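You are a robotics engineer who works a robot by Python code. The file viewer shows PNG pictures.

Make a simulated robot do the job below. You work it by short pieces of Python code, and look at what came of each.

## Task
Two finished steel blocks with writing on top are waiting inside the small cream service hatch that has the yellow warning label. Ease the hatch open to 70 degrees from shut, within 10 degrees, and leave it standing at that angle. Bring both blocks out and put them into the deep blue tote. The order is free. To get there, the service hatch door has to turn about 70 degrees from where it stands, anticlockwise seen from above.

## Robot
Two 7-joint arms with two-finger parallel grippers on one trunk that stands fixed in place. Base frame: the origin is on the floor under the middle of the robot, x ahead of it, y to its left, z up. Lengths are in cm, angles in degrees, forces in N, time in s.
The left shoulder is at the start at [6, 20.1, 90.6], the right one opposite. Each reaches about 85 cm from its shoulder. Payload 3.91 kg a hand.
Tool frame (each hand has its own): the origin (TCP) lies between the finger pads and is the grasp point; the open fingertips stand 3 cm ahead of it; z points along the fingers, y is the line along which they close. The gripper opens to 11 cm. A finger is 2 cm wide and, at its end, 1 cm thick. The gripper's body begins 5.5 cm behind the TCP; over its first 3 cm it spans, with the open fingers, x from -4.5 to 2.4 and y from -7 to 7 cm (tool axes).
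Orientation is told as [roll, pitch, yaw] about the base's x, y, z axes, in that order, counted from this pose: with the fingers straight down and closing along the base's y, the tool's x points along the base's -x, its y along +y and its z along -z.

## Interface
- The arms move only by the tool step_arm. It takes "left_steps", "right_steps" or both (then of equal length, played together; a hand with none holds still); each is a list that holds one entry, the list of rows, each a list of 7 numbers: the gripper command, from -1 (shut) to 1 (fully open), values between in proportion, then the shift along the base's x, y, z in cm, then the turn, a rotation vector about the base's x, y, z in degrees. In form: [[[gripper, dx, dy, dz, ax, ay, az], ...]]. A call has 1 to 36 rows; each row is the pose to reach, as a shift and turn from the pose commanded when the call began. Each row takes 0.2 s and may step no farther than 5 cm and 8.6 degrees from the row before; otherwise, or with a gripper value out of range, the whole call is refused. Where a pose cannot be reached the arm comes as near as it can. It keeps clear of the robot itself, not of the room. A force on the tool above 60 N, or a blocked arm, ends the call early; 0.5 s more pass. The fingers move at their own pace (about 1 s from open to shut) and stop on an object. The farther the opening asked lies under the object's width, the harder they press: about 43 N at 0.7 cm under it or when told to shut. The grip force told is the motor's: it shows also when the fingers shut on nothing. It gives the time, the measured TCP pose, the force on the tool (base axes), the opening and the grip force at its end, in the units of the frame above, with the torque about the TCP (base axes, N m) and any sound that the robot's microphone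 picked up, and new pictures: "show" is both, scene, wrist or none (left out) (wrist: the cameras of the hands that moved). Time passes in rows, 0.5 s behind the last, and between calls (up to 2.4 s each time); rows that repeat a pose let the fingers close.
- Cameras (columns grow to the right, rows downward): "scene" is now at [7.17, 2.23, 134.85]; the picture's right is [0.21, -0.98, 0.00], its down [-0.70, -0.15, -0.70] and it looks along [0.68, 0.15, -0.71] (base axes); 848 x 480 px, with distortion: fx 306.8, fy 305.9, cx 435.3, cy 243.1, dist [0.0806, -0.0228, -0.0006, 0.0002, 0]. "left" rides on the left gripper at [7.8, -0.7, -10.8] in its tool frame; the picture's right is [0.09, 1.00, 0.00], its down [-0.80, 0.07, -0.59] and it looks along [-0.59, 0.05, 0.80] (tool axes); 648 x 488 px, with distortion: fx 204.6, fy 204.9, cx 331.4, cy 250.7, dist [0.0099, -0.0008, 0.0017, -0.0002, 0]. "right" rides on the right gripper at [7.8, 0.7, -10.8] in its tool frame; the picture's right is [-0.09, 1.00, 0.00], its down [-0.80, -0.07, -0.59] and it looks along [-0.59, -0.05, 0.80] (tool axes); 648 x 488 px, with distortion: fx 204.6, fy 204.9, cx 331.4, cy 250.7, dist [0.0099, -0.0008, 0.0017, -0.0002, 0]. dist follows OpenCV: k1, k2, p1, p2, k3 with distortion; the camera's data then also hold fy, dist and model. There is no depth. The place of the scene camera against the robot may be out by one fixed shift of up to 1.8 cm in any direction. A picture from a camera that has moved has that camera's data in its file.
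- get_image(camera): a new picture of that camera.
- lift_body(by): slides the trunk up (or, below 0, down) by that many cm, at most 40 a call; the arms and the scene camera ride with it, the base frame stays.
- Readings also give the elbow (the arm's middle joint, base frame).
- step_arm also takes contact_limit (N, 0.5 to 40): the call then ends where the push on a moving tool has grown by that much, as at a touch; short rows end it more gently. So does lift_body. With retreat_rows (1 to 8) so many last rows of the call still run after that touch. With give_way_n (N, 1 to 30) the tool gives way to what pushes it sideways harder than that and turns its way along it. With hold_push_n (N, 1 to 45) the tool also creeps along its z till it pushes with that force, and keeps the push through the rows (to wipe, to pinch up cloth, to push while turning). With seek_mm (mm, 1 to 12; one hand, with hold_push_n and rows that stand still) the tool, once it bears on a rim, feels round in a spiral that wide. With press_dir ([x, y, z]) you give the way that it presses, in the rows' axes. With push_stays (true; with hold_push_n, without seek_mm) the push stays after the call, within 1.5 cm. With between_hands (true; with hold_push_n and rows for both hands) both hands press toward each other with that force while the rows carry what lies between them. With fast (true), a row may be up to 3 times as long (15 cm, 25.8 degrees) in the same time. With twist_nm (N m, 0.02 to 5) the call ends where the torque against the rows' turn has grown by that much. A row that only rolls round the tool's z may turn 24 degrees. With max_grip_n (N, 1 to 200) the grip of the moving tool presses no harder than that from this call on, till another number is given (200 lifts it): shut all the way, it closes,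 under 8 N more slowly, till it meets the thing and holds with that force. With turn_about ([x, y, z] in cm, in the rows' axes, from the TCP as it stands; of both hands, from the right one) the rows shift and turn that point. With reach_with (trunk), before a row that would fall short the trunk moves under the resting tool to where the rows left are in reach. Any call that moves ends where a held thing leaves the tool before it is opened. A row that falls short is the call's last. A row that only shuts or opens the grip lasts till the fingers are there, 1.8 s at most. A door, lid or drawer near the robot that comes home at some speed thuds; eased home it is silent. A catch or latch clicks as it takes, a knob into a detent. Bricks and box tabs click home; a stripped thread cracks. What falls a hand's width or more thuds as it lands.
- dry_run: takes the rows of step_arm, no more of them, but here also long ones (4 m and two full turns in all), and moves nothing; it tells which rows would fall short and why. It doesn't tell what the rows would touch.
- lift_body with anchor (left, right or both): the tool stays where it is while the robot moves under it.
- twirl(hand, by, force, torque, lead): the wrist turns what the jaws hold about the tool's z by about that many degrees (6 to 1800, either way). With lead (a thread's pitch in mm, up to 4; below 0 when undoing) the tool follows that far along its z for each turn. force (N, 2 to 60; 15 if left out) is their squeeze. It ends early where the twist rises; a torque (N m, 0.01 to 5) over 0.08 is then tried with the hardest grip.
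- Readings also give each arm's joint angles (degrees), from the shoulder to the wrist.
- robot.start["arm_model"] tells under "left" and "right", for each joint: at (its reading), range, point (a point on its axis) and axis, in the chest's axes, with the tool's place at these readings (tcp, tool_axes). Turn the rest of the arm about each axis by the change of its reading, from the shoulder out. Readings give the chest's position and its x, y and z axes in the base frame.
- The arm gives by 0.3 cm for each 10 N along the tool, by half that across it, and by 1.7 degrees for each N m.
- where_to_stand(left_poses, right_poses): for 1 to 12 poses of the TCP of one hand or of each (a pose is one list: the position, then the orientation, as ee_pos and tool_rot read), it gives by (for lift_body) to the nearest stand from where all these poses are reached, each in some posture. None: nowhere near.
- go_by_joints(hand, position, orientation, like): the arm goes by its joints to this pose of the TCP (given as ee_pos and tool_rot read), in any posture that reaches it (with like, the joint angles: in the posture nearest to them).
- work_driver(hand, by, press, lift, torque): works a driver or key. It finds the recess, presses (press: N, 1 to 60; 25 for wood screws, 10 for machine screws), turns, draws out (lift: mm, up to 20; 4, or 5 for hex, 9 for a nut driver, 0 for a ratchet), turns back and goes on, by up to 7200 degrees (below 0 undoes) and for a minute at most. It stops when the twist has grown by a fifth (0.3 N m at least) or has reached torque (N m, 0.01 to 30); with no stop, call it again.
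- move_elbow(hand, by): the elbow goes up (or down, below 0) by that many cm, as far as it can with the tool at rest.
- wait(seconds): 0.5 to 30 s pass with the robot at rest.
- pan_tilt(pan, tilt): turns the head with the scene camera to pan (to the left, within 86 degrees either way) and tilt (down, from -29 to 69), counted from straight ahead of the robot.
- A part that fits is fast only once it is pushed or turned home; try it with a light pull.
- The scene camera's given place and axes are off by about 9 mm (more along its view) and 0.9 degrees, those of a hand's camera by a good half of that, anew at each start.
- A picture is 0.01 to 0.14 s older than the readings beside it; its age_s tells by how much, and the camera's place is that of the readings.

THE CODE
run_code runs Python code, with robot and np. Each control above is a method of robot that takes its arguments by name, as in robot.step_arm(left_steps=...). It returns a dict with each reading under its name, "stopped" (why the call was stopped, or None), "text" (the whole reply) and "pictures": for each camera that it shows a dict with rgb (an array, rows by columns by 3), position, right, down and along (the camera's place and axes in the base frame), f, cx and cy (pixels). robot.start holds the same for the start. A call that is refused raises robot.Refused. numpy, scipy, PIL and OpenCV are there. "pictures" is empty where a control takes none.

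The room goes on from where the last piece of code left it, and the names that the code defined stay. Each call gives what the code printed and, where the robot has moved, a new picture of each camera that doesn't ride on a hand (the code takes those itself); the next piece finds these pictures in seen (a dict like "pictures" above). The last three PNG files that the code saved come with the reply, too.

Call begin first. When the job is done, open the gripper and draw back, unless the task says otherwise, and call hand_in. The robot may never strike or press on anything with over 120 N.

Request:
begin()

```text
The code runs in /workdir/runs/start0.
time: 0.0
left_ee_pos: [28.05, 25.15, 102.49]
left_tool_rot: [0.1, 0.1, 0.1]
left_wrist_force: [0.2, 0.4, -0.4]
left_moment: [0.01, 0.02, 0.01]
left_finger_gap: 11.0
left_gripper_force: 0.0
left_joint angles: [1.4, -14.7, 13.4, 105.3, -16.3, 93.0, 11.1]
left_elbow: [-2.81, 31.2, 121.22]
right_ee_pos: [44.43, -3.96, 99.38]
right_tool_rot: [0.0, 0.1, 0.0]
right_wrist_force: [0.1, -0.2, 0.1]
right_moment: [0.0, 0.02, 0.01]
right_finger_gap: 11.0
right_gripper_force: 0.1
right_joint angles: [-15.7, 29.6, 27.1, 77.2, -27.9, 90.3, 44.6]
right_elbow: [21.93, -25.85, 119.71]
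trunk travel left (down, up): [-35.0, 24.0]
chest position: [0.07, -0.02, 90.62]
chest axes: [[1.0, 0.0002, -0.0012], [-0.0002, 1.0, -0.0004], [0.0012, 0.0004, 1.0]]
head pan, tilt: [12.2, 45.5]
at 0 s; pictures: scene
```

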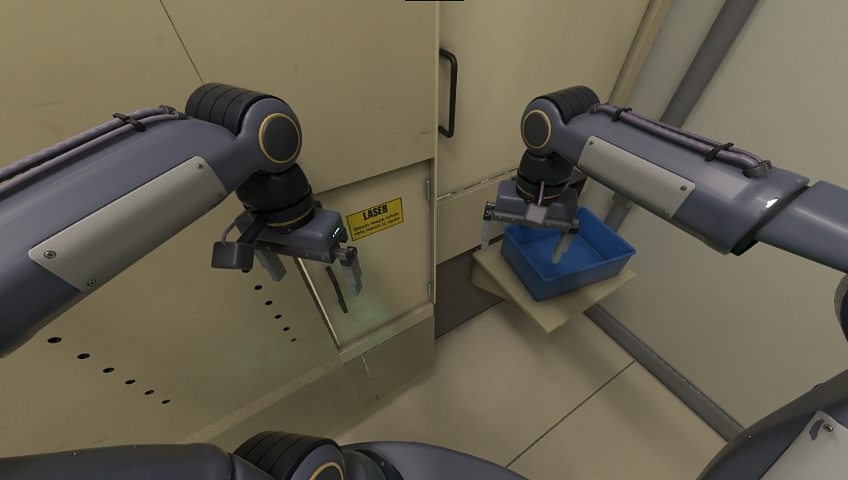

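```python
import numpy as np, cv2
from PIL import Image
print(robot.start.keys())
print({k:(v if k!='rgb' else v.shape) for k,v in robot.start['pictures']['scene'].items()})
print(robot.start['arm_model'])
def save(p,name,s=2):
    im=Image.fromarray(p['rgb'].astype(np.uint8)); im=im.resize((im.width*s,im.height*s),Image.LANCZOS); im.save(name)
P={}
for c in ['scene','left','right']:
    r=robot.get_image(camera=c)
    P[c]=r['pictures'][c]
    save(P[c],c+'.png')
    print({k:(v if k!='rgb' else v.shape) for k,v in P[c].items()})
```

```text
dict_keys(['stopped', 'text', 'time', 'left_ee_pos', 'left_tool_rot', 'left_wrist_force', 'left_moment', 'left_finger_gap', 'left_gripper_force', 'left_joint angles', 'left_elbow', 'right_ee_pos', 'right_tool_rot', 'right_wrist_force', 'right_moment', 'right_finger_gap', 'right_gripper_force', 'right_joint angles', 'right_elbow', 'trunk travel left (down, up)', 'chest position', 'chest axes', 'head pan, tilt', 'pictures', 'arm_model'])
{'position': array([  7.17,   2.23, 134.85]), 'right': array([ 2.119e-01, -9.773e-01,  2.000e-04]), 'down': array([-0.6984, -0.1516, -0.6994]), 'along': array([ 0.6836,  0.1481, -0.7147]), 'f': 306.8, 'cx': 435.3, 'cy': 243.1, 'fy': 305.9, 'dist': array([ 0.0806, -0.0228, -0.0006,  0.0002,  0.    ]), 'model': 'radial', 'age_s': 0.136, 'rgb': (480, 848, 3)}
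{'left': {'at': [1.39, -14.72, 13.36, 105.29, -16.3, 93.01, 11.14], 'range': [[-129.0, 129.0], [-84.0, 118.0], [-147.0, 147.0], [2.0, 152.0], [-164.0, 164.0], [-115.0, 115.0], [-172.0, 172.0]], 'point': [[5.91, 14.59, -15.08], [5.89, 20.1, 0.04], [3.31, 23.4, 9.27], [-2.73, 31.1, 30.81], [7.05, 29.18, 31.35], [27.84, 25.09, 32.49], [27.85, 25.09, 25.49]], 'axis': [[-0.0011, 0.3425, 0.9395], [-0.0239, 0.9392, -0.3424], [0.2551, -0.3255, -0.9105], [0.2001, 0.939, -0.2796], [-0.9798, 0.1928, -0.0536], [0.193, 0.9812, 0.0007], [-0.0012, -0.0005, 1.0]], 'slides': [False, False, False, False, False, False, False], 'tcp': [27.86, 25.1, 11.99], 'tool_axes': [[-1.0, -0.0002, -0.0012], [-0.0002, 1.0, 0.0005], [0.0012, 0.0005, -1.0]]}, 'right': {'at': [-15.71, 29.56, 27.1, 77.22, -27.9, 90.3, 44.64], 'range': [[-129.0, 129.0], [-84.0, 118.0], [-147.0, 147.0], [2.0, 152.0], [-164.0, 164.0], [-115.0, 115.0], [-172.0, 172.0]], 'point': [[5.91, -14.66, -15.1], [5.89, -20.18, 0.02], [10.7, -21.94, 8.78], [21.91, -26.04, 29.2], [29.01, -19.02, 29.27], [44.12, -4.12, 29.41], [44.13, -4.12, 22.41]], 'axis': [[0.0011, 0.3433, -0.9392], [-0.2711, 0.9042, 0.3302], [0.4739, -0.1732, 0.8634], [-0.623, 0.6271, 0.4677], [0.7118, 0.7023, 0.0065], [-0.7023, 0.7118, -0.0003], [0.0011, 0.0007, -1.0]], 'slides': [False, False, False, False, False, False, False], 'tcp': [44.14, -4.11, 8.91], 'tool_axes': [[-1.0, 0.0004, -0.0011], [0.0004, 1.0, 0.0007], [0.0011, 0.0007, -1.0]]}}
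{'position': array([  7.17,   2.23, 134.85]), 'right': array([ 2.119e-01, -9.773e-01,  2.000e-04]), 'down': array([-0.6984, -0.1516, -0.6994]), 'along': array([ 0.6836,  0.1481, -0.7147]), 'f': 306.8, 'cx': 435.3, 'cy': 243.1, 'fy': 305.9, 'dist': array([ 0.0806, -0.0228, -0.0006,  0.0002,  0.    ]), 'model': 'radial', 'age_s': 0.136, 'rgb': (480, 848, 3)}
{'position': array([ 20.28,  24.58, 113.22]), 'right': array([-0.0864,  0.9963,  0.001 ]), 'down': array([0.8017, 0.069 , 0.5937]), 'along': array([ 0.5914,  0.0521, -0.8046]), 'f': 204.6, 'cx': 331.4, 'cy': 250.7, 'fy': 204.9, 'dist': array([ 0.0099, -0.0008,  0.0017, -0.0002,  0.    ]), 'model': 'radial', 'age_s': 0.135, 'rgb': (488, 648, 3)}
{'position': array([ 36.61,  -3.19, 110.24]), 'right': array([8.690e-02, 9.962e-01, 8.000e-04]), 'down': array([ 0.8014, -0.0704,  0.5939]), 'along': array([ 0.5918, -0.051 , -0.8045]), 'f': 204.6, 'cx': 331.4, 'cy': 250.7, 'fy': 204.9, 'dist': array([ 0.0099, -0.0008,  0.0017, -0.0002,  0.    ]), 'model': 'radial', 'age_s': 0.115, 'rgb': (488, 648, 3)}
at 0 s; pictures: scene.png, left.png, right.png
```

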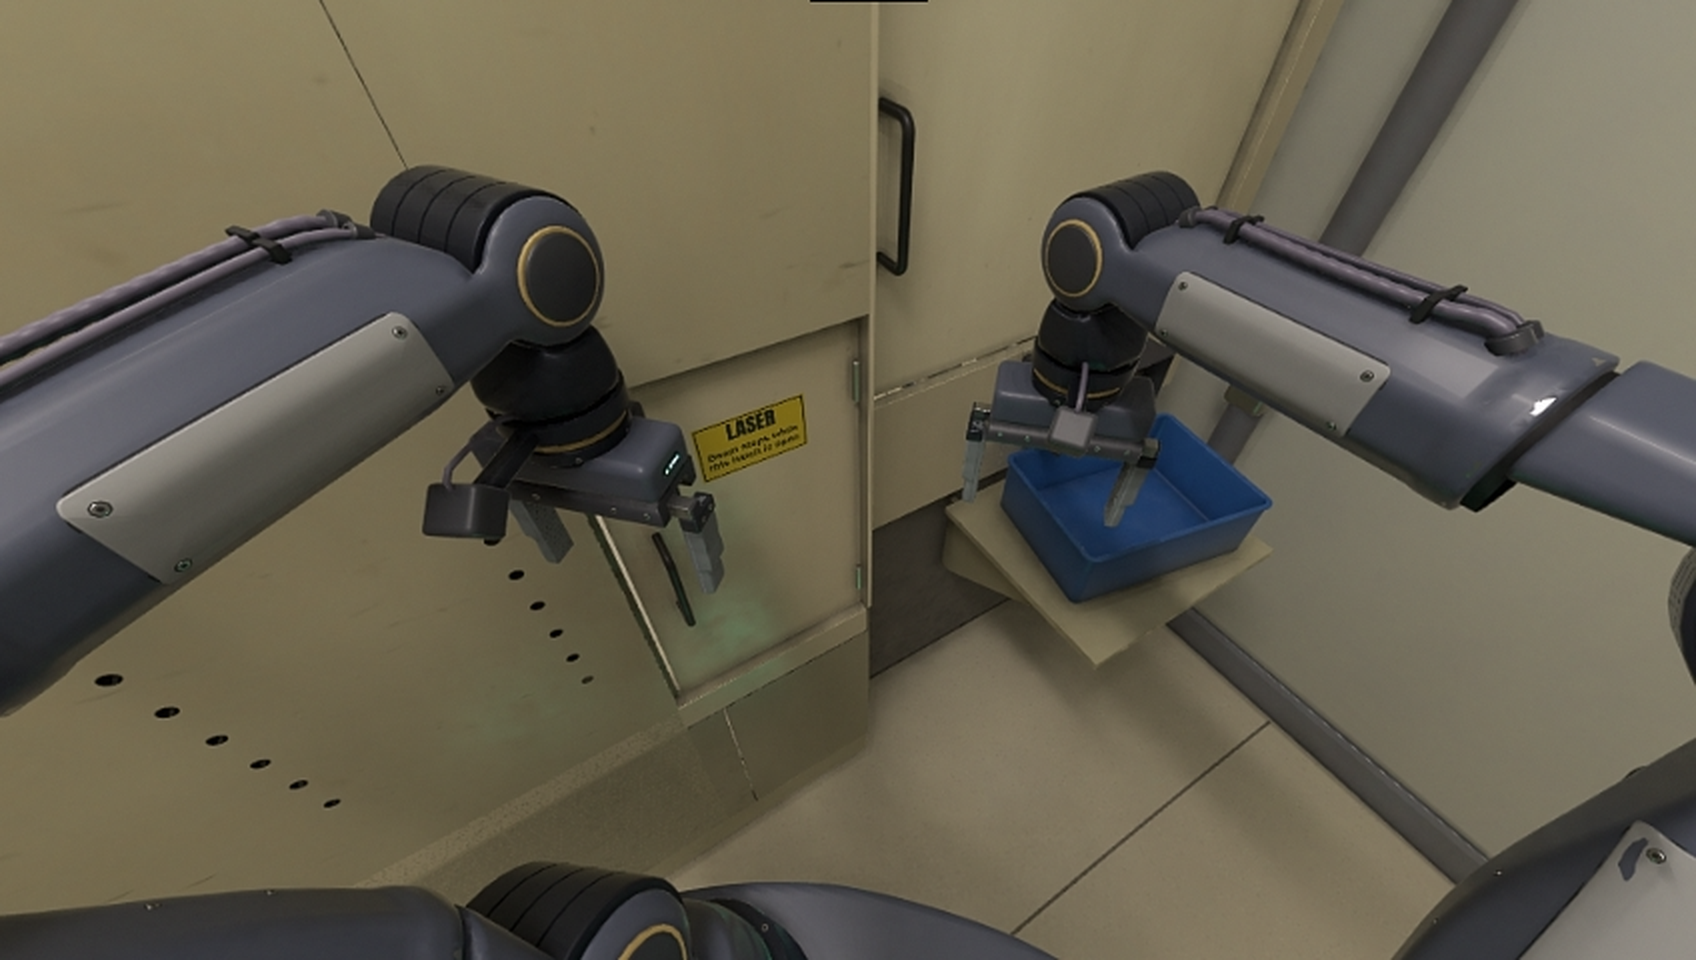

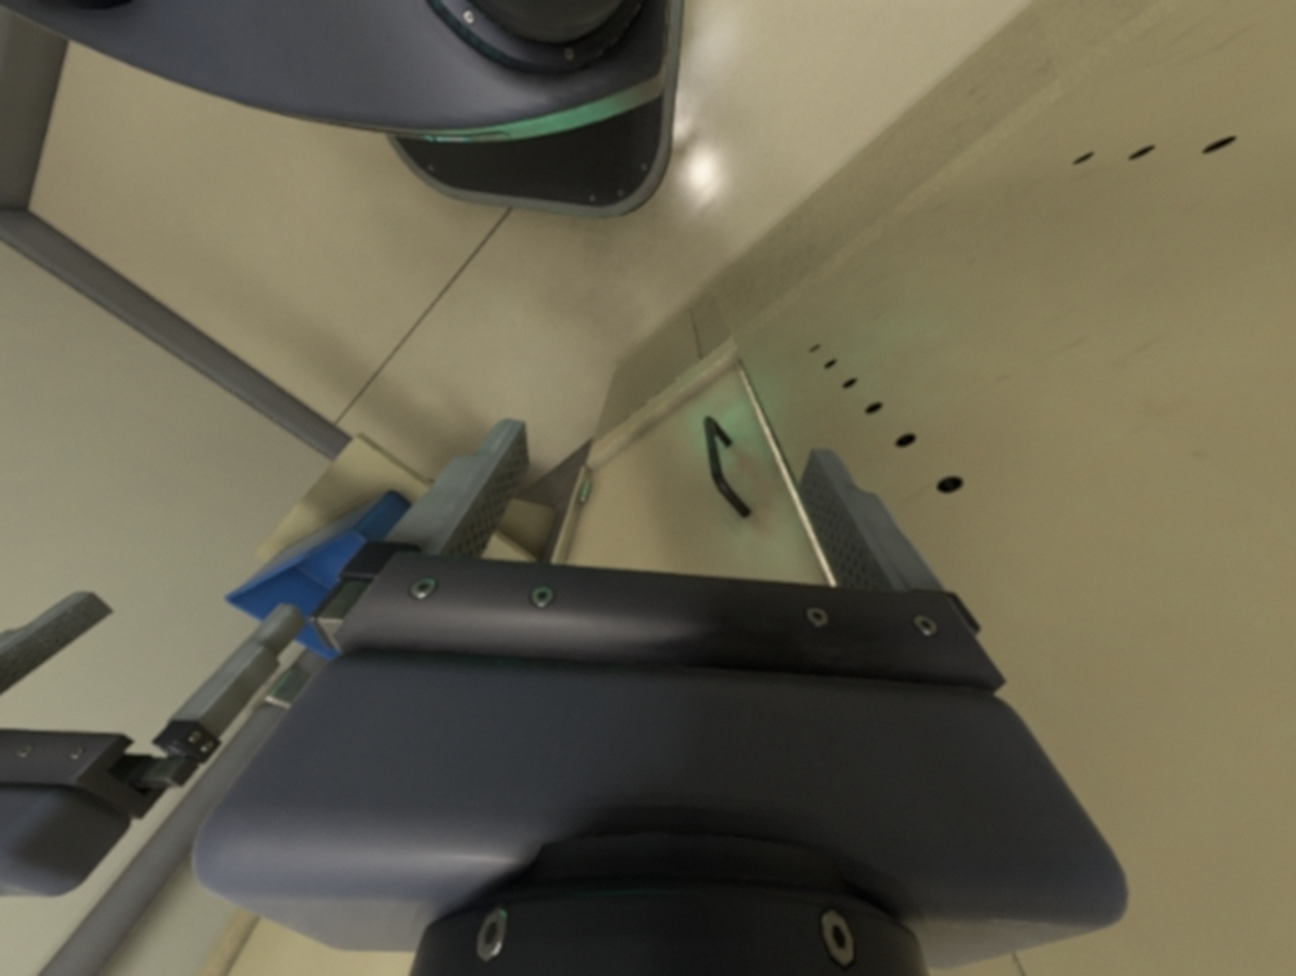

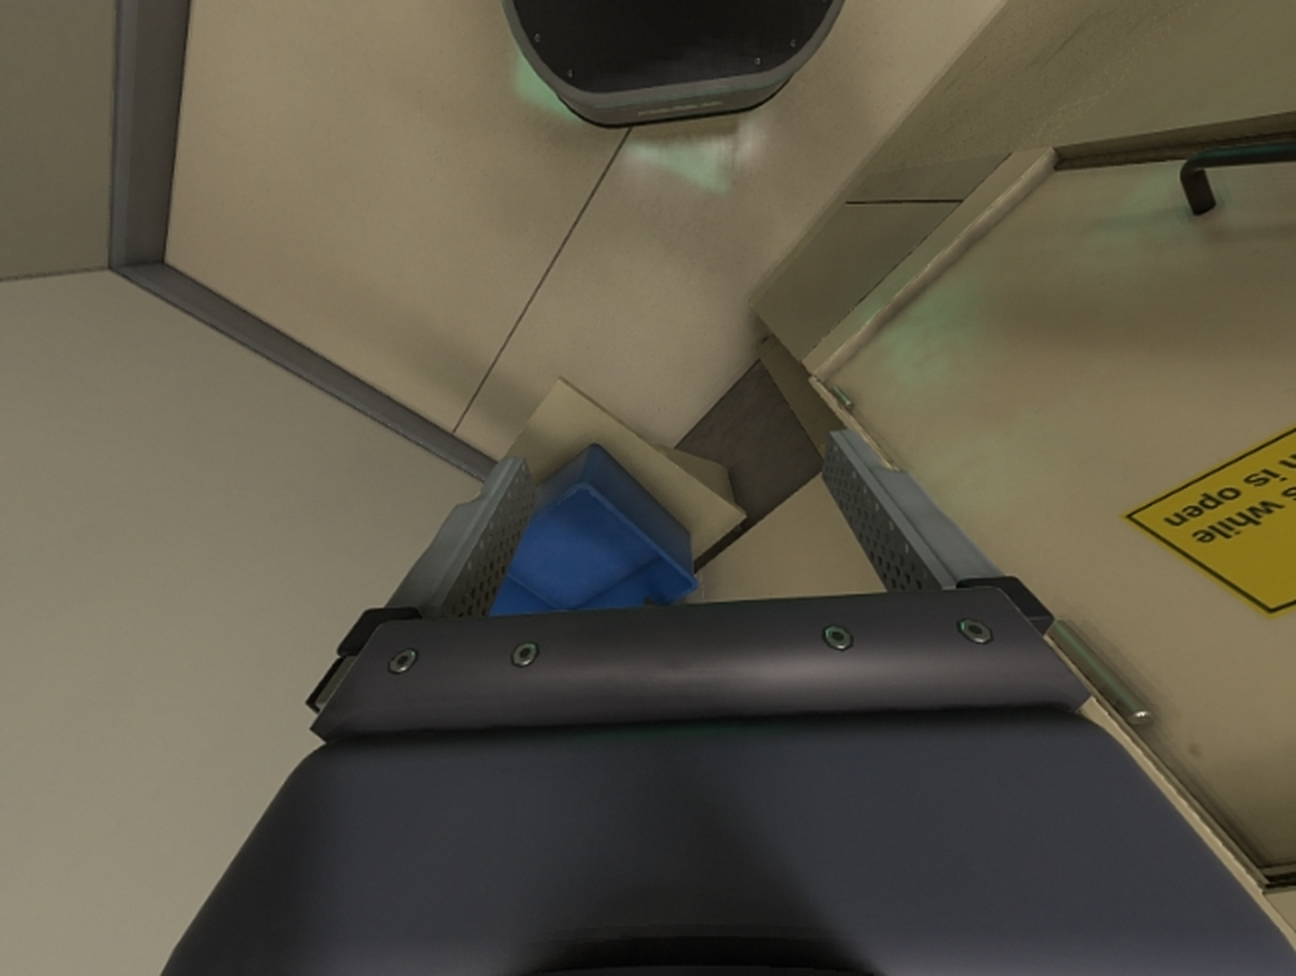

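```python
from scipy.spatial.transform import Rotation as Rot
np.set_printoptions(precision=2,suppress=True,linewidth=150)
def Kd(p): return np.array([[p['f'],0,p['cx']],[0,p.get('fy',p['f']),p['cy']],[0,0,1.]]),np.array(p['dist'],float)
def ray(p,uv,s=1):
    K,d=Kd(p); u=(np.array(uv,float)+0.5)/s-0.5
    n=cv2.undistortPointsIter(u.reshape(1,1,2),K,d,None,None,(3,50,1e-9)).ravel()
    v=p['right']*n[0]+p['down']*n[1]+p['along']
    return np.array(p['position'],float),v/np.linalg.norm(v)
def proj(p,X,s=1):
    K,d=Kd(p); X=np.atleast_2d(X)-p['position']
    c=X@np.array([p['right'],p['down'],p['along']]).T
    u=cv2.projectPoints(c.astype(float),np.zeros(3),np.zeros(3),K,d)[0].reshape(-1,2)
    return (u+0.5)*s-0.5
def tri(obs,s=2):
    A=np.zeros((3,3));b=np.zeros(3);R=[]
    for p,uv in obs:
        o,v=ray(p,uv,s);M=np.eye(3)-np.outer(v,v);A+=M;b+=M@o;R.append((o,M))
    X=np.linalg.solve(A,b)
    return X,np.array([np.linalg.norm(M@(X-o)) for o,M in R])
def onplane(p,uv,n,c,s=2):
    o,v=ray(p,uv,s);n=np.array(n,float);return o+v*(c-n@o)/(n@v)
def onz(p,uv,z,s=2): return onplane(p,uv,[0,0,1],z,s)
S,L,R_=P['scene'],P['left'],P['right']
for n,o in dict(htopatt=[(S,(657,537)),(L,(746,512))],hbotcorner=[(S,(690,622)),(L,(709,421)),(R_,(1190,168))],hbotatt=[(L,(729,443)),(R_,(1203,208))],
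  dBL=[(S,(680,700)),(L,(737,358)),(R_,(1056,165))],dBR=[(S,(862,605)),(L,(587,468)),(R_,(815,380))],dTR=[(S,(860,320)),(R_,(1268,870))],
  hingeT=[(S,(856,380)),(R_,(1098,668))],hingeB=[(S,(858,578)),(R_,(843,397)),(L,(585,490))],
  label=[(S,(805,445)),(R_,(1123,517))],
  shelfc=[(S,(1097,667)),(R_,(560,378)),(L,(359,436))],shelfL=[(S,(947,510)),(R_,(746,517))],
  toteNear=[(S,(1087,563)),(R_,(586,483))],toteL=[(S,(1008,458)),(R_,(697,585))],toteR=[(S,(1272,502)),(L,(227,598))],
  floorcorner=[(S,(868,745)),(R_,(750,302))]).items():
    print(n,*tri(o))
```

```text
htopatt [45.42 35.26 80.62] [0.52 0.52]
hbotcorner [38.09 30.05 76.24] [1.07 0.95 0.3 ]
hbotatt [40.22 33.31 75.42] [0.29 0.29]
dBL [37.3  35.36 57.42] [1.18 1.02 0.43]
dBR [57.6  15.1  55.73] [0.58 0.75 0.62]
dTR [ 54.13  13.33 106.6 ] [0.13 0.13]
hingeT [ 54.17  13.85 100.16] [0.13 0.13]
hingeB [56.89 15.79 63.35] [0.91 0.85 0.95]
label [51.2  18.57 93.81] [0.32 0.32]
shelfc [ 53.84 -18.66  57.28] [0.45 0.53 0.79]
shelfL [71.53  4.63 66.2 ] [0.89 0.89]
toteNear [ 66.67 -16.41  63.81] [0.06 0.06]
toteL [66.65 -2.54 82.47] [0.57 0.57]
toteR [ 77.98 -40.21  69.39] [0.58 0.58]
floorcorner [56.63 14.17  8.62] [0.75 0.75]
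at 0 s; pictures: none, as the robot has not moved
```

```python
V={}
for nm,(pn,tl) in dict(a=(55,30),b=(-40,35),c=(10,10)).items():
    r=robot.pan_tilt(pan=pn,tilt=tl); V[nm]=r['pictures']['scene']; save(V[nm],nm+'.png')
print(r['text'])
```

```text
time: 5.2
left_ee_pos: [28.07, 25.17, 102.53]
left_tool_rot: [0.1, 0.1, 0.1]
left_wrist_force: [-0.4, 0.1, 0.1]
left_moment: [0.02, -0.02, -0.03]
left_finger_gap: 11.0
left_gripper_force: 0.1
left_joint angles: [1.4, -14.7, 13.3, 105.2, -16.3, 93.1, 11.1]
left_elbow: [-2.63, 30.99, 121.08]
right_ee_pos: [44.43, -3.95, 99.41]
right_tool_rot: [0.0, 0.1, 0.0]
right_wrist_force: [0.5, 0.4, 0.1]
right_moment: [0.02, 0.0, -0.02]
right_finger_gap: 11.0
right_gripper_force: 0.1
right_joint angles: [-15.8, 29.6, 27.1, 77.1, -27.9, 90.4, 44.6]
right_elbow: [21.98, -26.01, 119.78]
trunk travel left (down, up): [-35.0, 24.0]
chest position: [0.07, -0.02, 90.62]
chest axes: [[1.0, 0.0, -0.0012], [0.0, 1.0, -0.0004], [0.0012, 0.0004, 1.0]]
head pan, tilt: [10.1, 10.1]
at 5 s; pictures: scene, a.png, b.png, c.png
```

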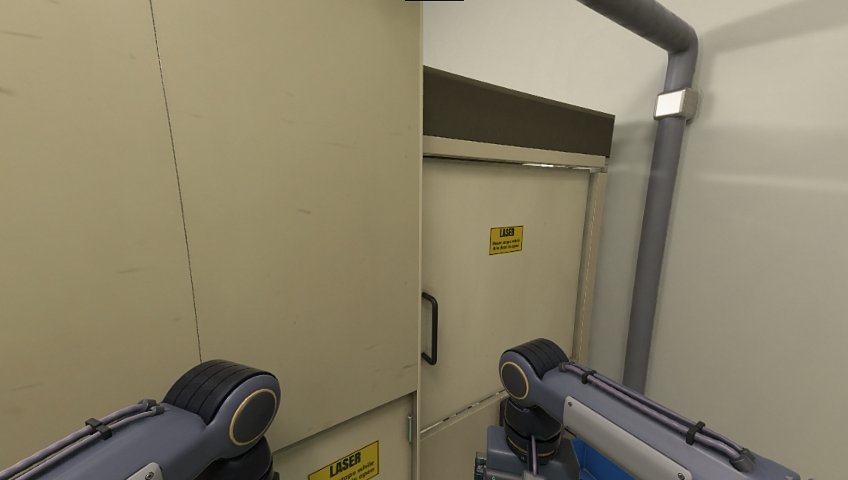

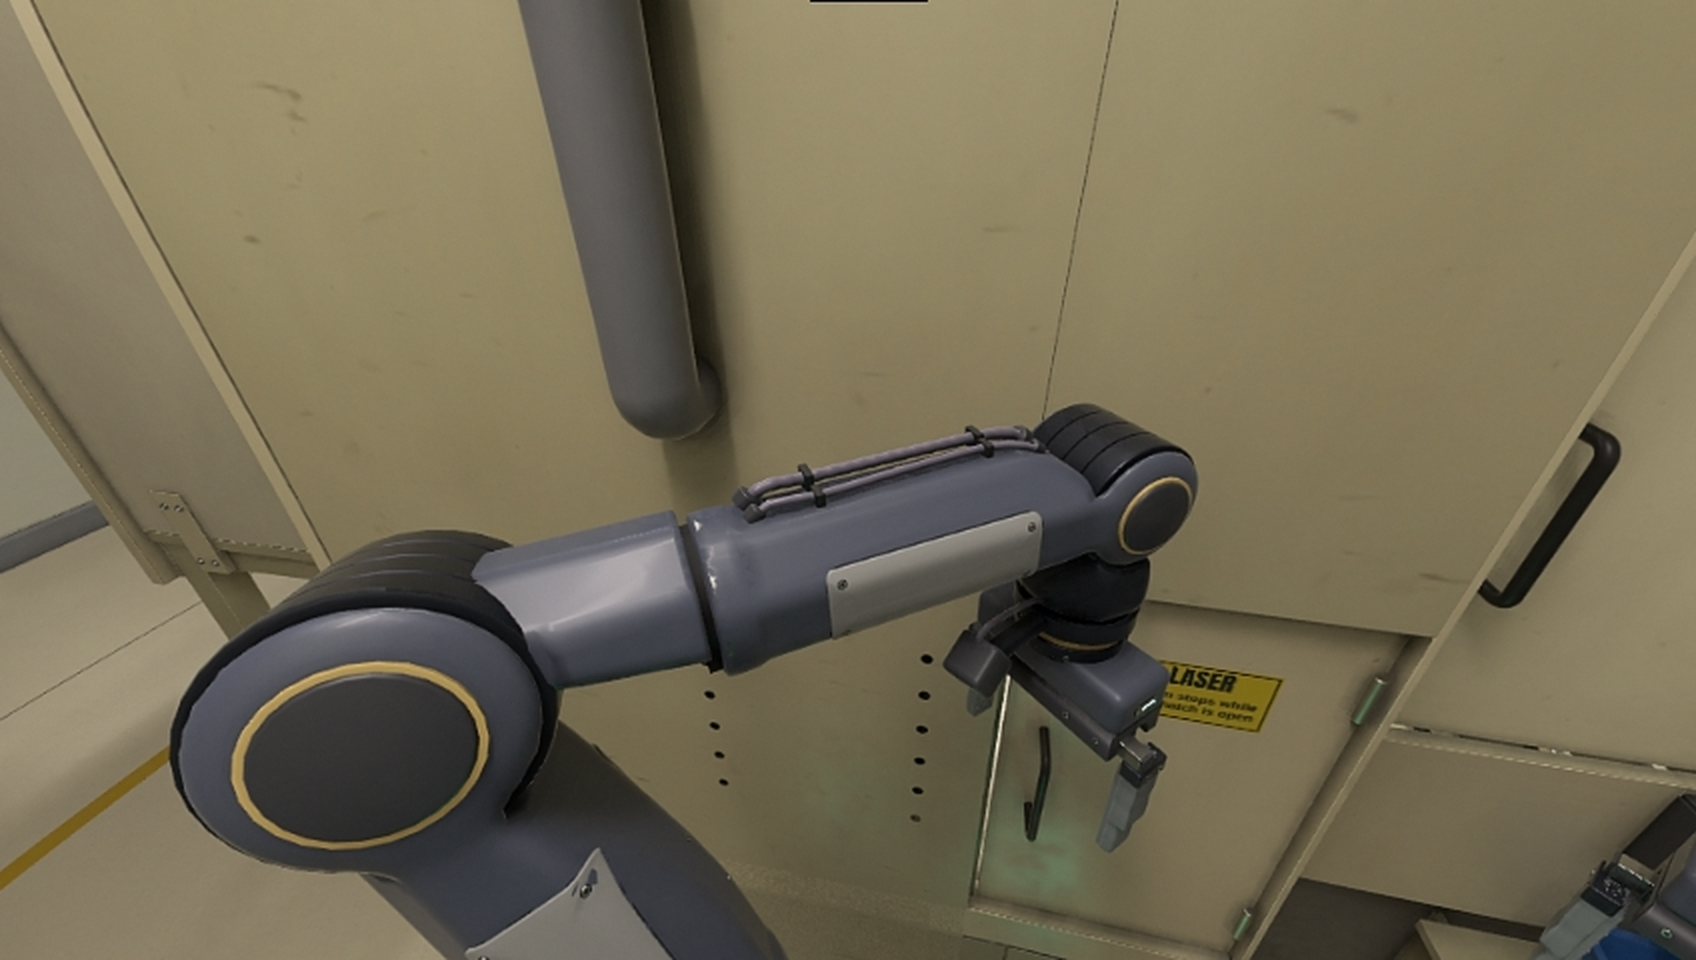

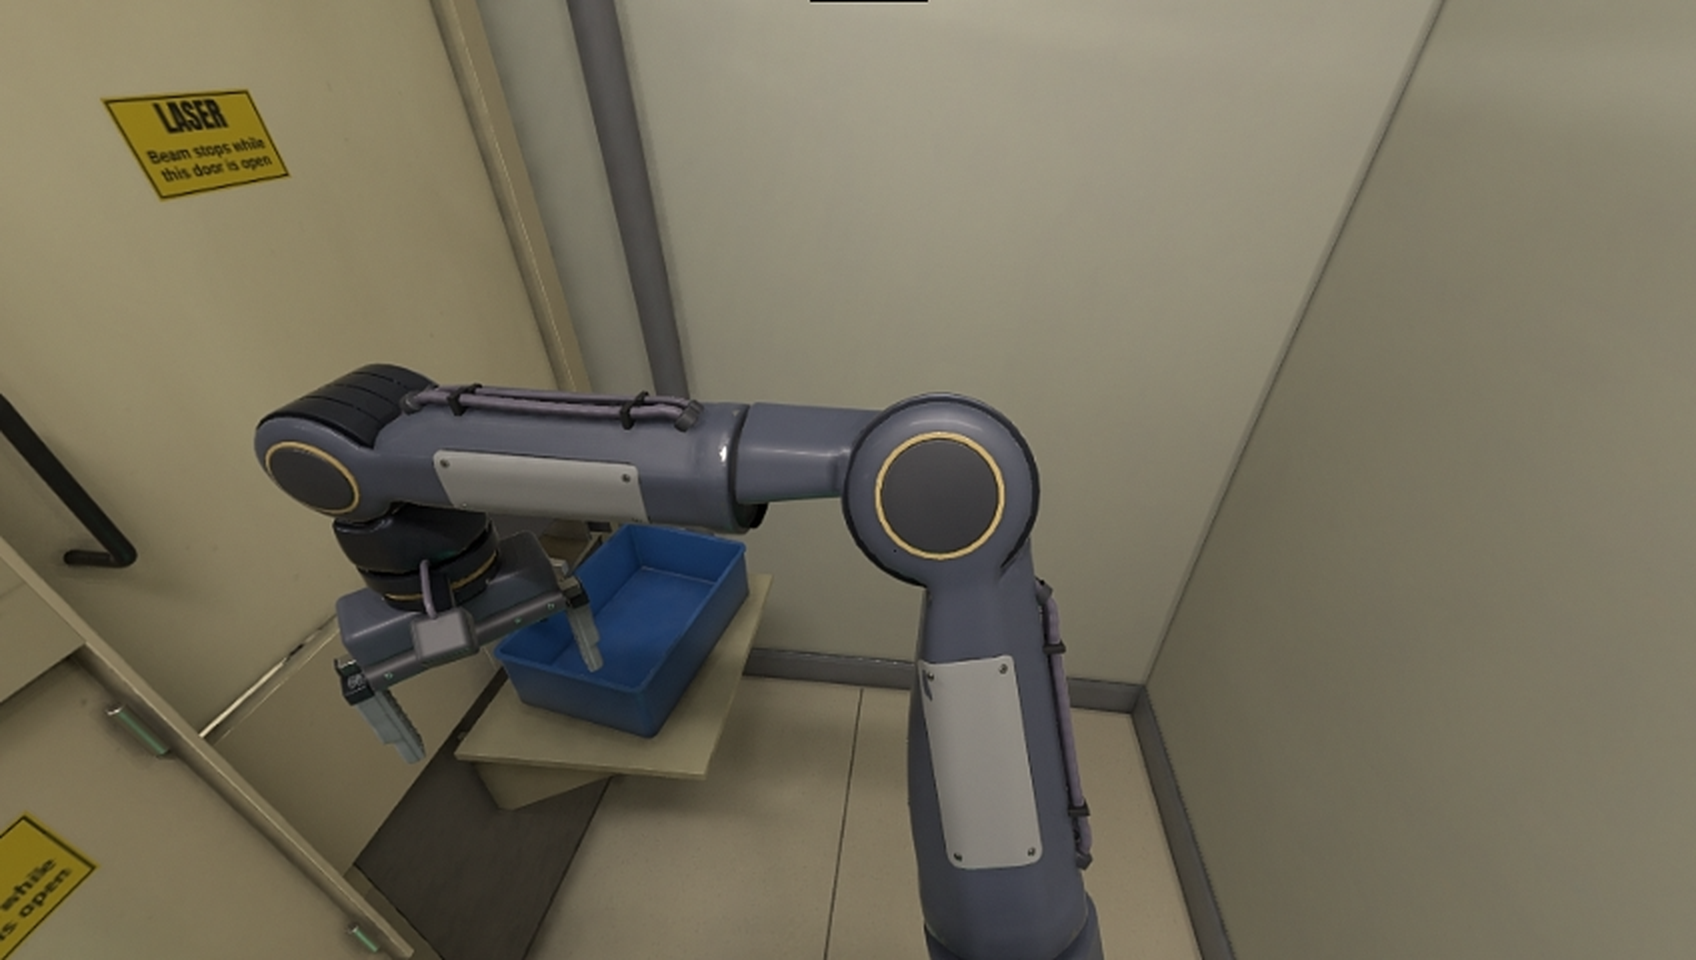

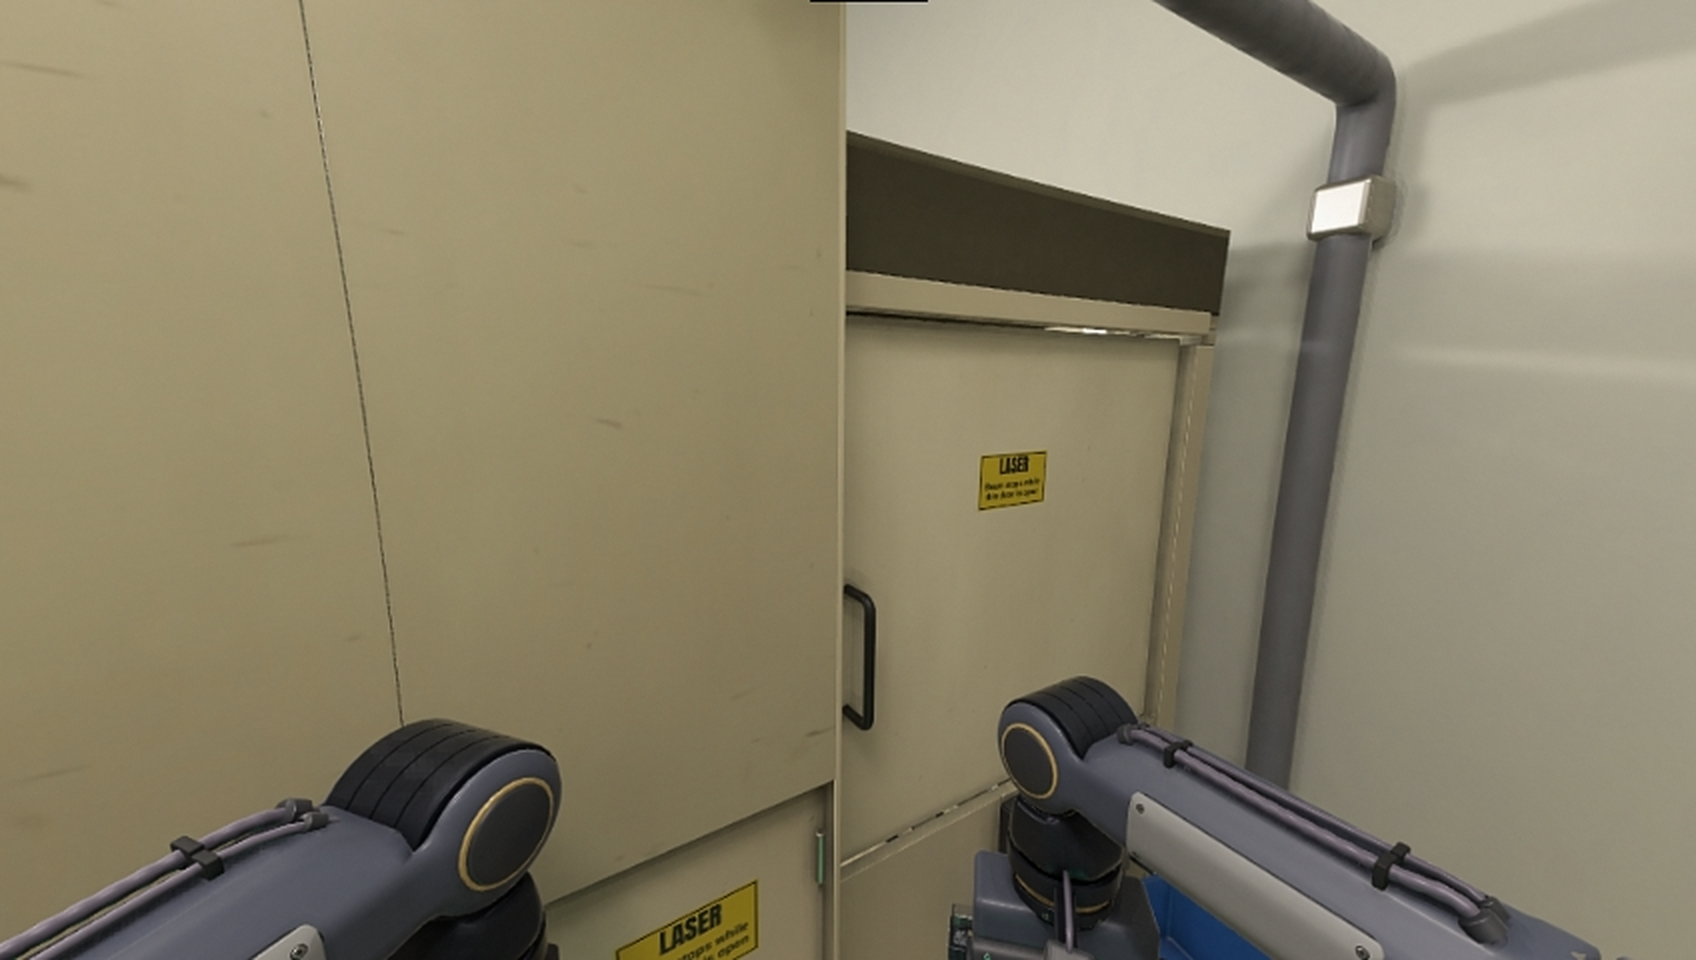

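```python
def hdir(p,a,b,s=2):
    n=np.cross(ray(p,a,s)[1],ray(p,b,s)[1]); d=np.cross(n,[0,0,1]); return np.degrees(np.arctan2(d[1],d[0]))%180
print('top',hdir(S,(635,388),(865,316)), hdir(V['a'],(1148,602),(1432,637)))
print('bot',hdir(S,(682,710),(864,607)), hdir(S,(690,724),(866,628)))
print('floor',hdir(S,(670,870),(866,748)),hdir(R_,(750,302),(1008,0)),hdir(L,(615,372),(1030,0)))
print('R bot',hdir(R_,(1056,150),(812,375)), 'L bot',hdir(L,(735,338),(592,440)))
print('tile',hdir(S,(1015,932),(1268,723)),hdir(R_,(630,128),(455,430)),hdir(L,(510,210),(337,420)),hdir(V['b'],(862,690),(826,958)))
print('skirt',hdir(S,(1170,625),(1450,880)),hdir(R_,(165,263),(495,458)))
for p,uv in [(S,(866,748)),(R_,(750,302)),(L,(615,372)),(L,(1030,0)),(R_,(1008,0)),(R_,(165,263)),(V['b'],(1130,714)),(R_,(190,0)),(V['b'],(1195,958)),(V['b'],(745,675)),(R_,(495,458)),(S,(870,678)),(S,(1005,600))]:
    print(uv,onz(p,uv,0))
def crop(p,box,name,s=6):
    im=Image.fromarray(p['rgb'].astype(np.uint8)).crop(box); im=im.resize((im.width*s,im.height*s),Image.BICUBIC); im.save(name)
crop(S,(280,140,460,380),'a.png',5)
crop(V['a'],(470,280,730,480),'b.png',5)
```

```text
top 133.8492417897811 134.38878372443344
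bot 135.67018711736569 133.86251394357
floor 133.0493697375969 135.97636322681237 135.1676150914088
R bot 134.5264146695938 L bot 131.296949625005
tile 133.9962451322705 135.32158365331995 134.1040193795417 134.12744101762985
skirt 43.03067016914716 45.499258998929264
(866, 748) [58.91 14.55  0.  ]
(750, 302) [58.71 16.38  0.  ]
(615, 372) [59.88 14.62  0.  ]
(1030, 0) [-13.66  87.73   0.  ]
(1008, 0) [14.36 59.24  0.  ]
(165, 263) [  38.92 -119.      0.  ]
(1130, 714) [  37.52 -118.67    0.  ]
(190, 0) [  2.21 -82.65   0.  ]
(1195, 958) [  3.54 -81.99   0.  ]
(745, 675) [109.49 -50.27   0.  ]
(495, 458) [ 96.29 -60.62   0.  ]
(870, 678) [74.66 17.1   0.  ]
(1005, 600) [103.26 -12.44   0.  ]
at 5 s; pictures: a.png, b.png
```

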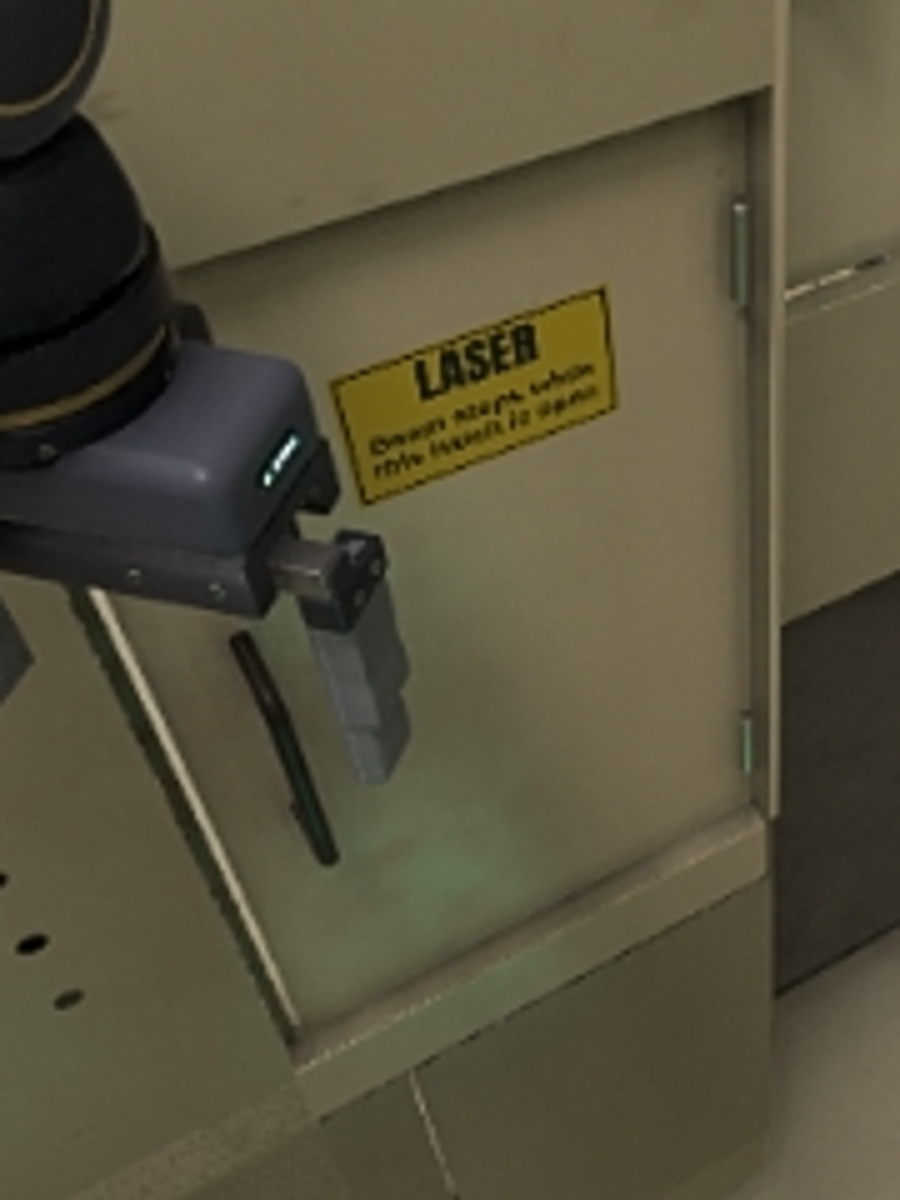

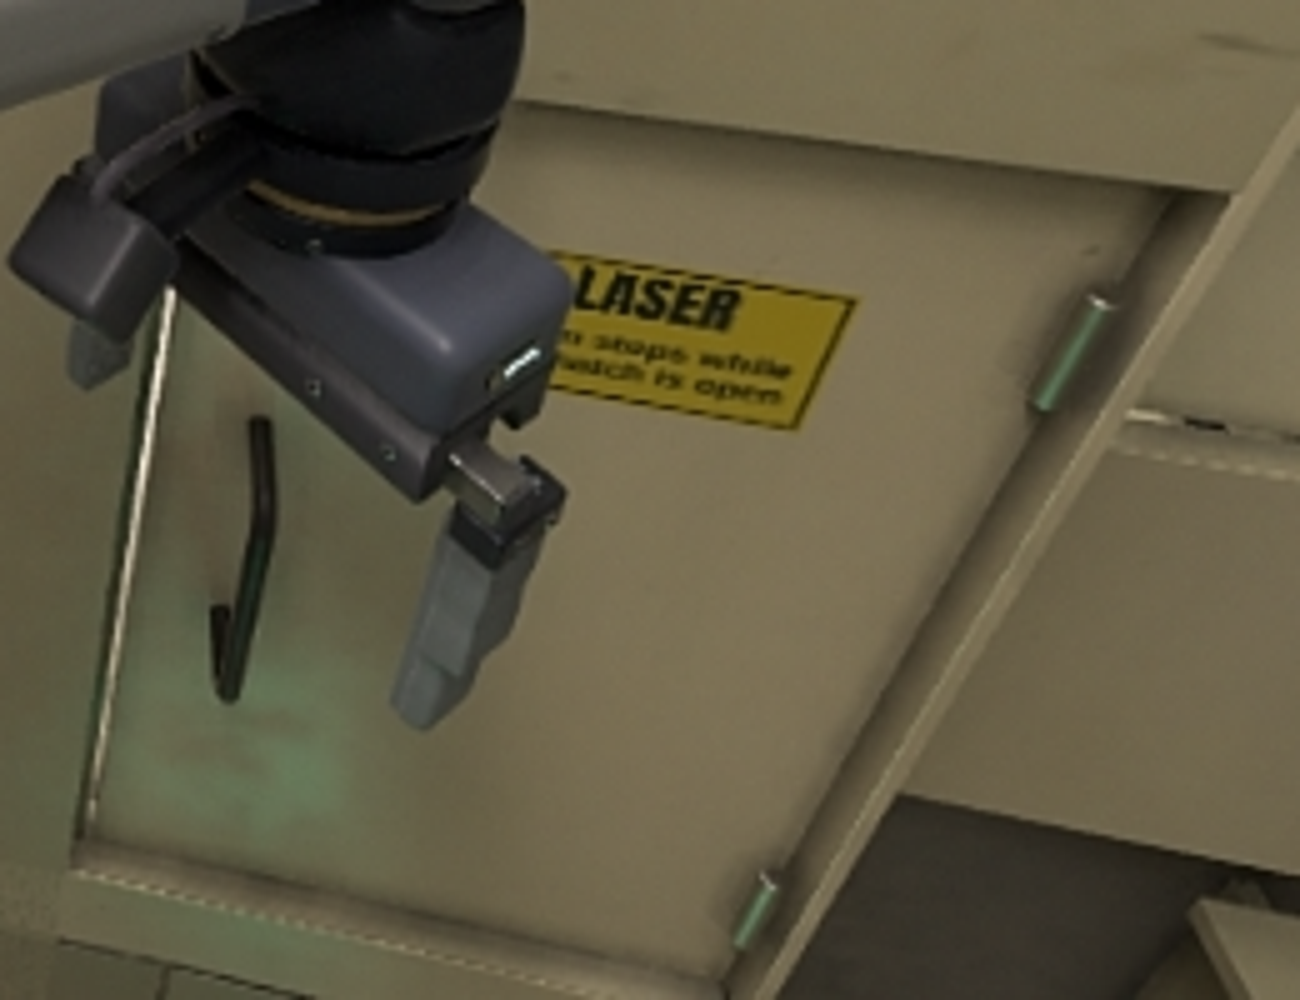

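```python
from scipy.optimize import least_squares
AM=robot.start['arm_model']
WA=134.3
U=np.array([np.cos(np.radians(WA)),np.sin(np.radians(WA)),0]); N=np.array([U[1],-U[0],0]); Z=np.array([0,0,1.])
def W(p): p=np.asarray(p,float); return np.stack([p@U,p@N,p[...,2]],-1)
def B(u,n,z): return u*U+n*N+z*Z
R0=np.diag([-1.,1,-1])
def rpy2R(r): return Rot.from_euler('xyz',r,degrees=True).as_matrix()@R0
def R2rpy(R): return Rot.from_matrix(R@R0.T).as_euler('xyz',degrees=True)
def fk(h,q,cz=90.62):
    m=AM[h];R=np.eye(3);t=np.zeros(3);pts=[]
    for i in range(7):
        p=np.array(m['point'][i]);a=np.array(m['axis'][i]);a=a/np.linalg.norm(a)
        pts.append(R@p+t)
        Ri=Rot.from_rotvec(a*np.radians(q[i]-m['at'][i])).as_matrix()
        t=t+R@(p-Ri@p);R=R@Ri
    c=np.array([0.07,-0.02,cz]);C=np.array([[1.0,0,-0.0012],[0,1.0,-0.0004],[0.0012,0.0004,1.0]]).T
    return C@(R@np.array(m['tcp'])+t)+c, C@R@np.array(m['tool_axes']).T, np.array(pts)@C.T+c
def mkR(az,down=0,roll=0):
    # tool z at azimuth az, pitched down; camera (tool x) on top for roll 0
    a,d=np.radians([az,down]); z=np.array([np.cos(a)*np.cos(d),np.sin(a)*np.cos(d),-np.sin(d)])
    x=np.array([np.cos(a)*np.sin(d),np.sin(a)*np.sin(d),np.cos(d)]); y=np.cross(z,x)
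    return np.stack([x,y,z],1)@Rot.from_euler('z',roll,degrees=True).as_matrix()
def ik(h,p,R,q0,cz=90.62,w=0.003):
    rg=np.array(AM[h]['range']); q0=np.clip(q0,rg[:,0]+1.1,rg[:,1]-1.1)
    def f(q):
        a,b,_=fk(h,q,cz); return np.r_[a-p,30*Rot.from_matrix(b@R.T).as_rotvec(),w*(q-q0)]
    s=least_squares(f,q0,bounds=(rg[:,0]+1,rg[:,1]-1)); return s.x,np.linalg.norm(s.fun[:6])
last=r
for h in ['left','right']:
    print(fk(h,last[h+'_joint angles']))
Rg=mkR(50,0)
print(R2rpy(Rg))
def rows_to(h,p,R,g,st=None,step=2.5,ang=5,n=None):
    st=st or last
    p0=np.array(st[h+'_ee_pos']);Rr=rpy2R(st[h+'_tool_rot'])
    d=np.array(p)-p0; rv=Rot.from_matrix(R@Rr.T).as_rotvec(degrees=True)
    n=n or int(max(1,np.ceil(np.linalg.norm(d)/step),np.ceil(np.linalg.norm(rv)/ang)))
    return [[g]+list(d*k/n)+list(rv*k/n) for k in range(1,n+1)]
d=robot.dry_run(right_steps=[rows_to('right',[30,20,82],Rg,1,step=5,ang=8)])
print(d)
```

```text
(array([ 27.95,  25.12, 102.6 ]), array([[-1., -0., -0.],
       [-0.,  1., -0.],
       [ 0., -0., -1.]]), array([[  5.96,  14.56,  75.53],
       [  5.96,  20.08,  90.64],
       [  3.39,  23.38,  99.88],
       [ -2.61,  31.09, 121.42],
       [  7.17,  29.19, 121.96],
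       [ 27.97,  25.13, 123.1 ],
       [ 27.96,  25.12, 116.1 ]]))
(array([44.22, -4.08, 99.53]), array([[-1., -0., -0.],
       [-0.,  1.,  0.],
       [ 0.,  0., -1.]]), array([[  5.96, -14.69,  75.52],
       [  5.96, -20.2 ,  90.64],
       [ 10.78, -21.95,  99.4 ],
       [ 22.03, -26.02, 119.8 ],
       [ 29.12, -18.99, 119.88],
       [ 44.22,  -4.08, 120.03],
       [ 44.22,  -4.08, 113.03]]))
solution.py:74: UserWarning: Gimbal lock detected. Setting third angle to zero since it is not possible to uniquely determine all angles.
[130.  90.   0.]
{'stopped': None, 'text': 'every row is in reach', 'every row is in reach': '', 'pictures': {}}
at 5 s; pictures: scene
```

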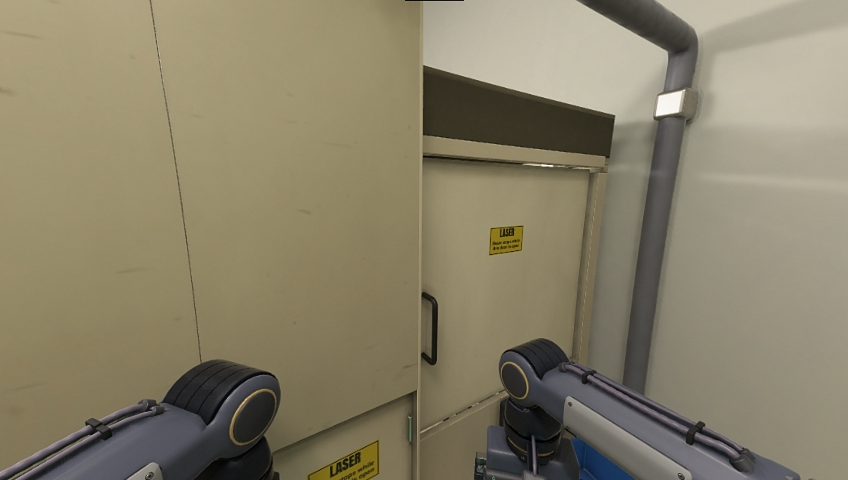

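```python
import warnings; warnings.filterwarnings('ignore')
for uv in [(665,430),(612,380),(700,380),(520,0),(640,0)]: print('pipe',W(onplane(V['a'],uv,N,45)))
def rep(r,hs=('left','right')):
    print('t',r['time'],'stopped',r['stopped'],'chestz',r['chest position'][2])
    for h in hs:
        R=rpy2R(r[h+'_tool_rot'])
        print(h,'p',r[h+'_ee_pos'],'W',W(r[h+'_ee_pos']),'z',R[:,2],'x',R[:,0],'F',r[h+'_wrist_force'],'M',r[h+'_moment'],'gap',r[h+'_finger_gap'],r[h+'_gripper_force'],'\n   q',r[h+'_joint angles'],'elbowW',W(r[h+'_elbow']))
    known=('time','left_','right_','trunk','chest','head')
    for l in r['text'].split('\n'):
        if not l.startswith(known): print('  >>',l)
def mv(h,p,R,g,step=2.5,ang=5,n=None,hold=0,**kw):
    global last
    rows=rows_to(h,p,R,g,step=step,ang=ang,n=n); rows+= [rows[-1]]*hold
    d=robot.dry_run(**{h+'_steps':[rows]})
    if 'every row is in reach' not in d['text']:
        print('DRY:',d['text']); return None
    last=robot.step_arm(**{h+'_steps':[rows]},**kw); rep(last,(h,)); return last
def pic(c,name=None,s=2):
    p=robot.get_image(camera=c)['pictures'][c]
    if name: save(p,name+'.png',s)
    return p
last=robot.pan_tilt(pan=20,tilt=50)
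mv('left',[17,31,104],rpy2R([0,0,25]),1,step=1.5,ang=3)
L1=pic('left','a'); S1=pic('scene','b')
```

```text
pipe [ 25.29  45.   119.92]
pipe [ 28.38  45.   123.28]
pipe [ 22.17  45.   123.76]
pipe [ 28.36  45.   142.67]
pipe [ 22.09  45.   142.65]
t 9.5 stopped None chestz 90.62
left p [16.89, 31.1, 104.05] W [ 10.46  33.81 104.05] z [ 0.   -0.01 -1.  ] x [-0.91 -0.42  0.  ] F [0.1, 0.7, 0.1] M [0.02, 0.0, -0.03] gap 11.0 0.0 
   q [8.2, -35.3, 5.6, 110.1, -16.9, 103.0, 17.1] elbowW [ 28.59   9.37 117.35]
  >> left joints allow a turn about the tool's z of: [220.0, -130.0]
at 10 s; pictures: scene, a.png, b.png
```

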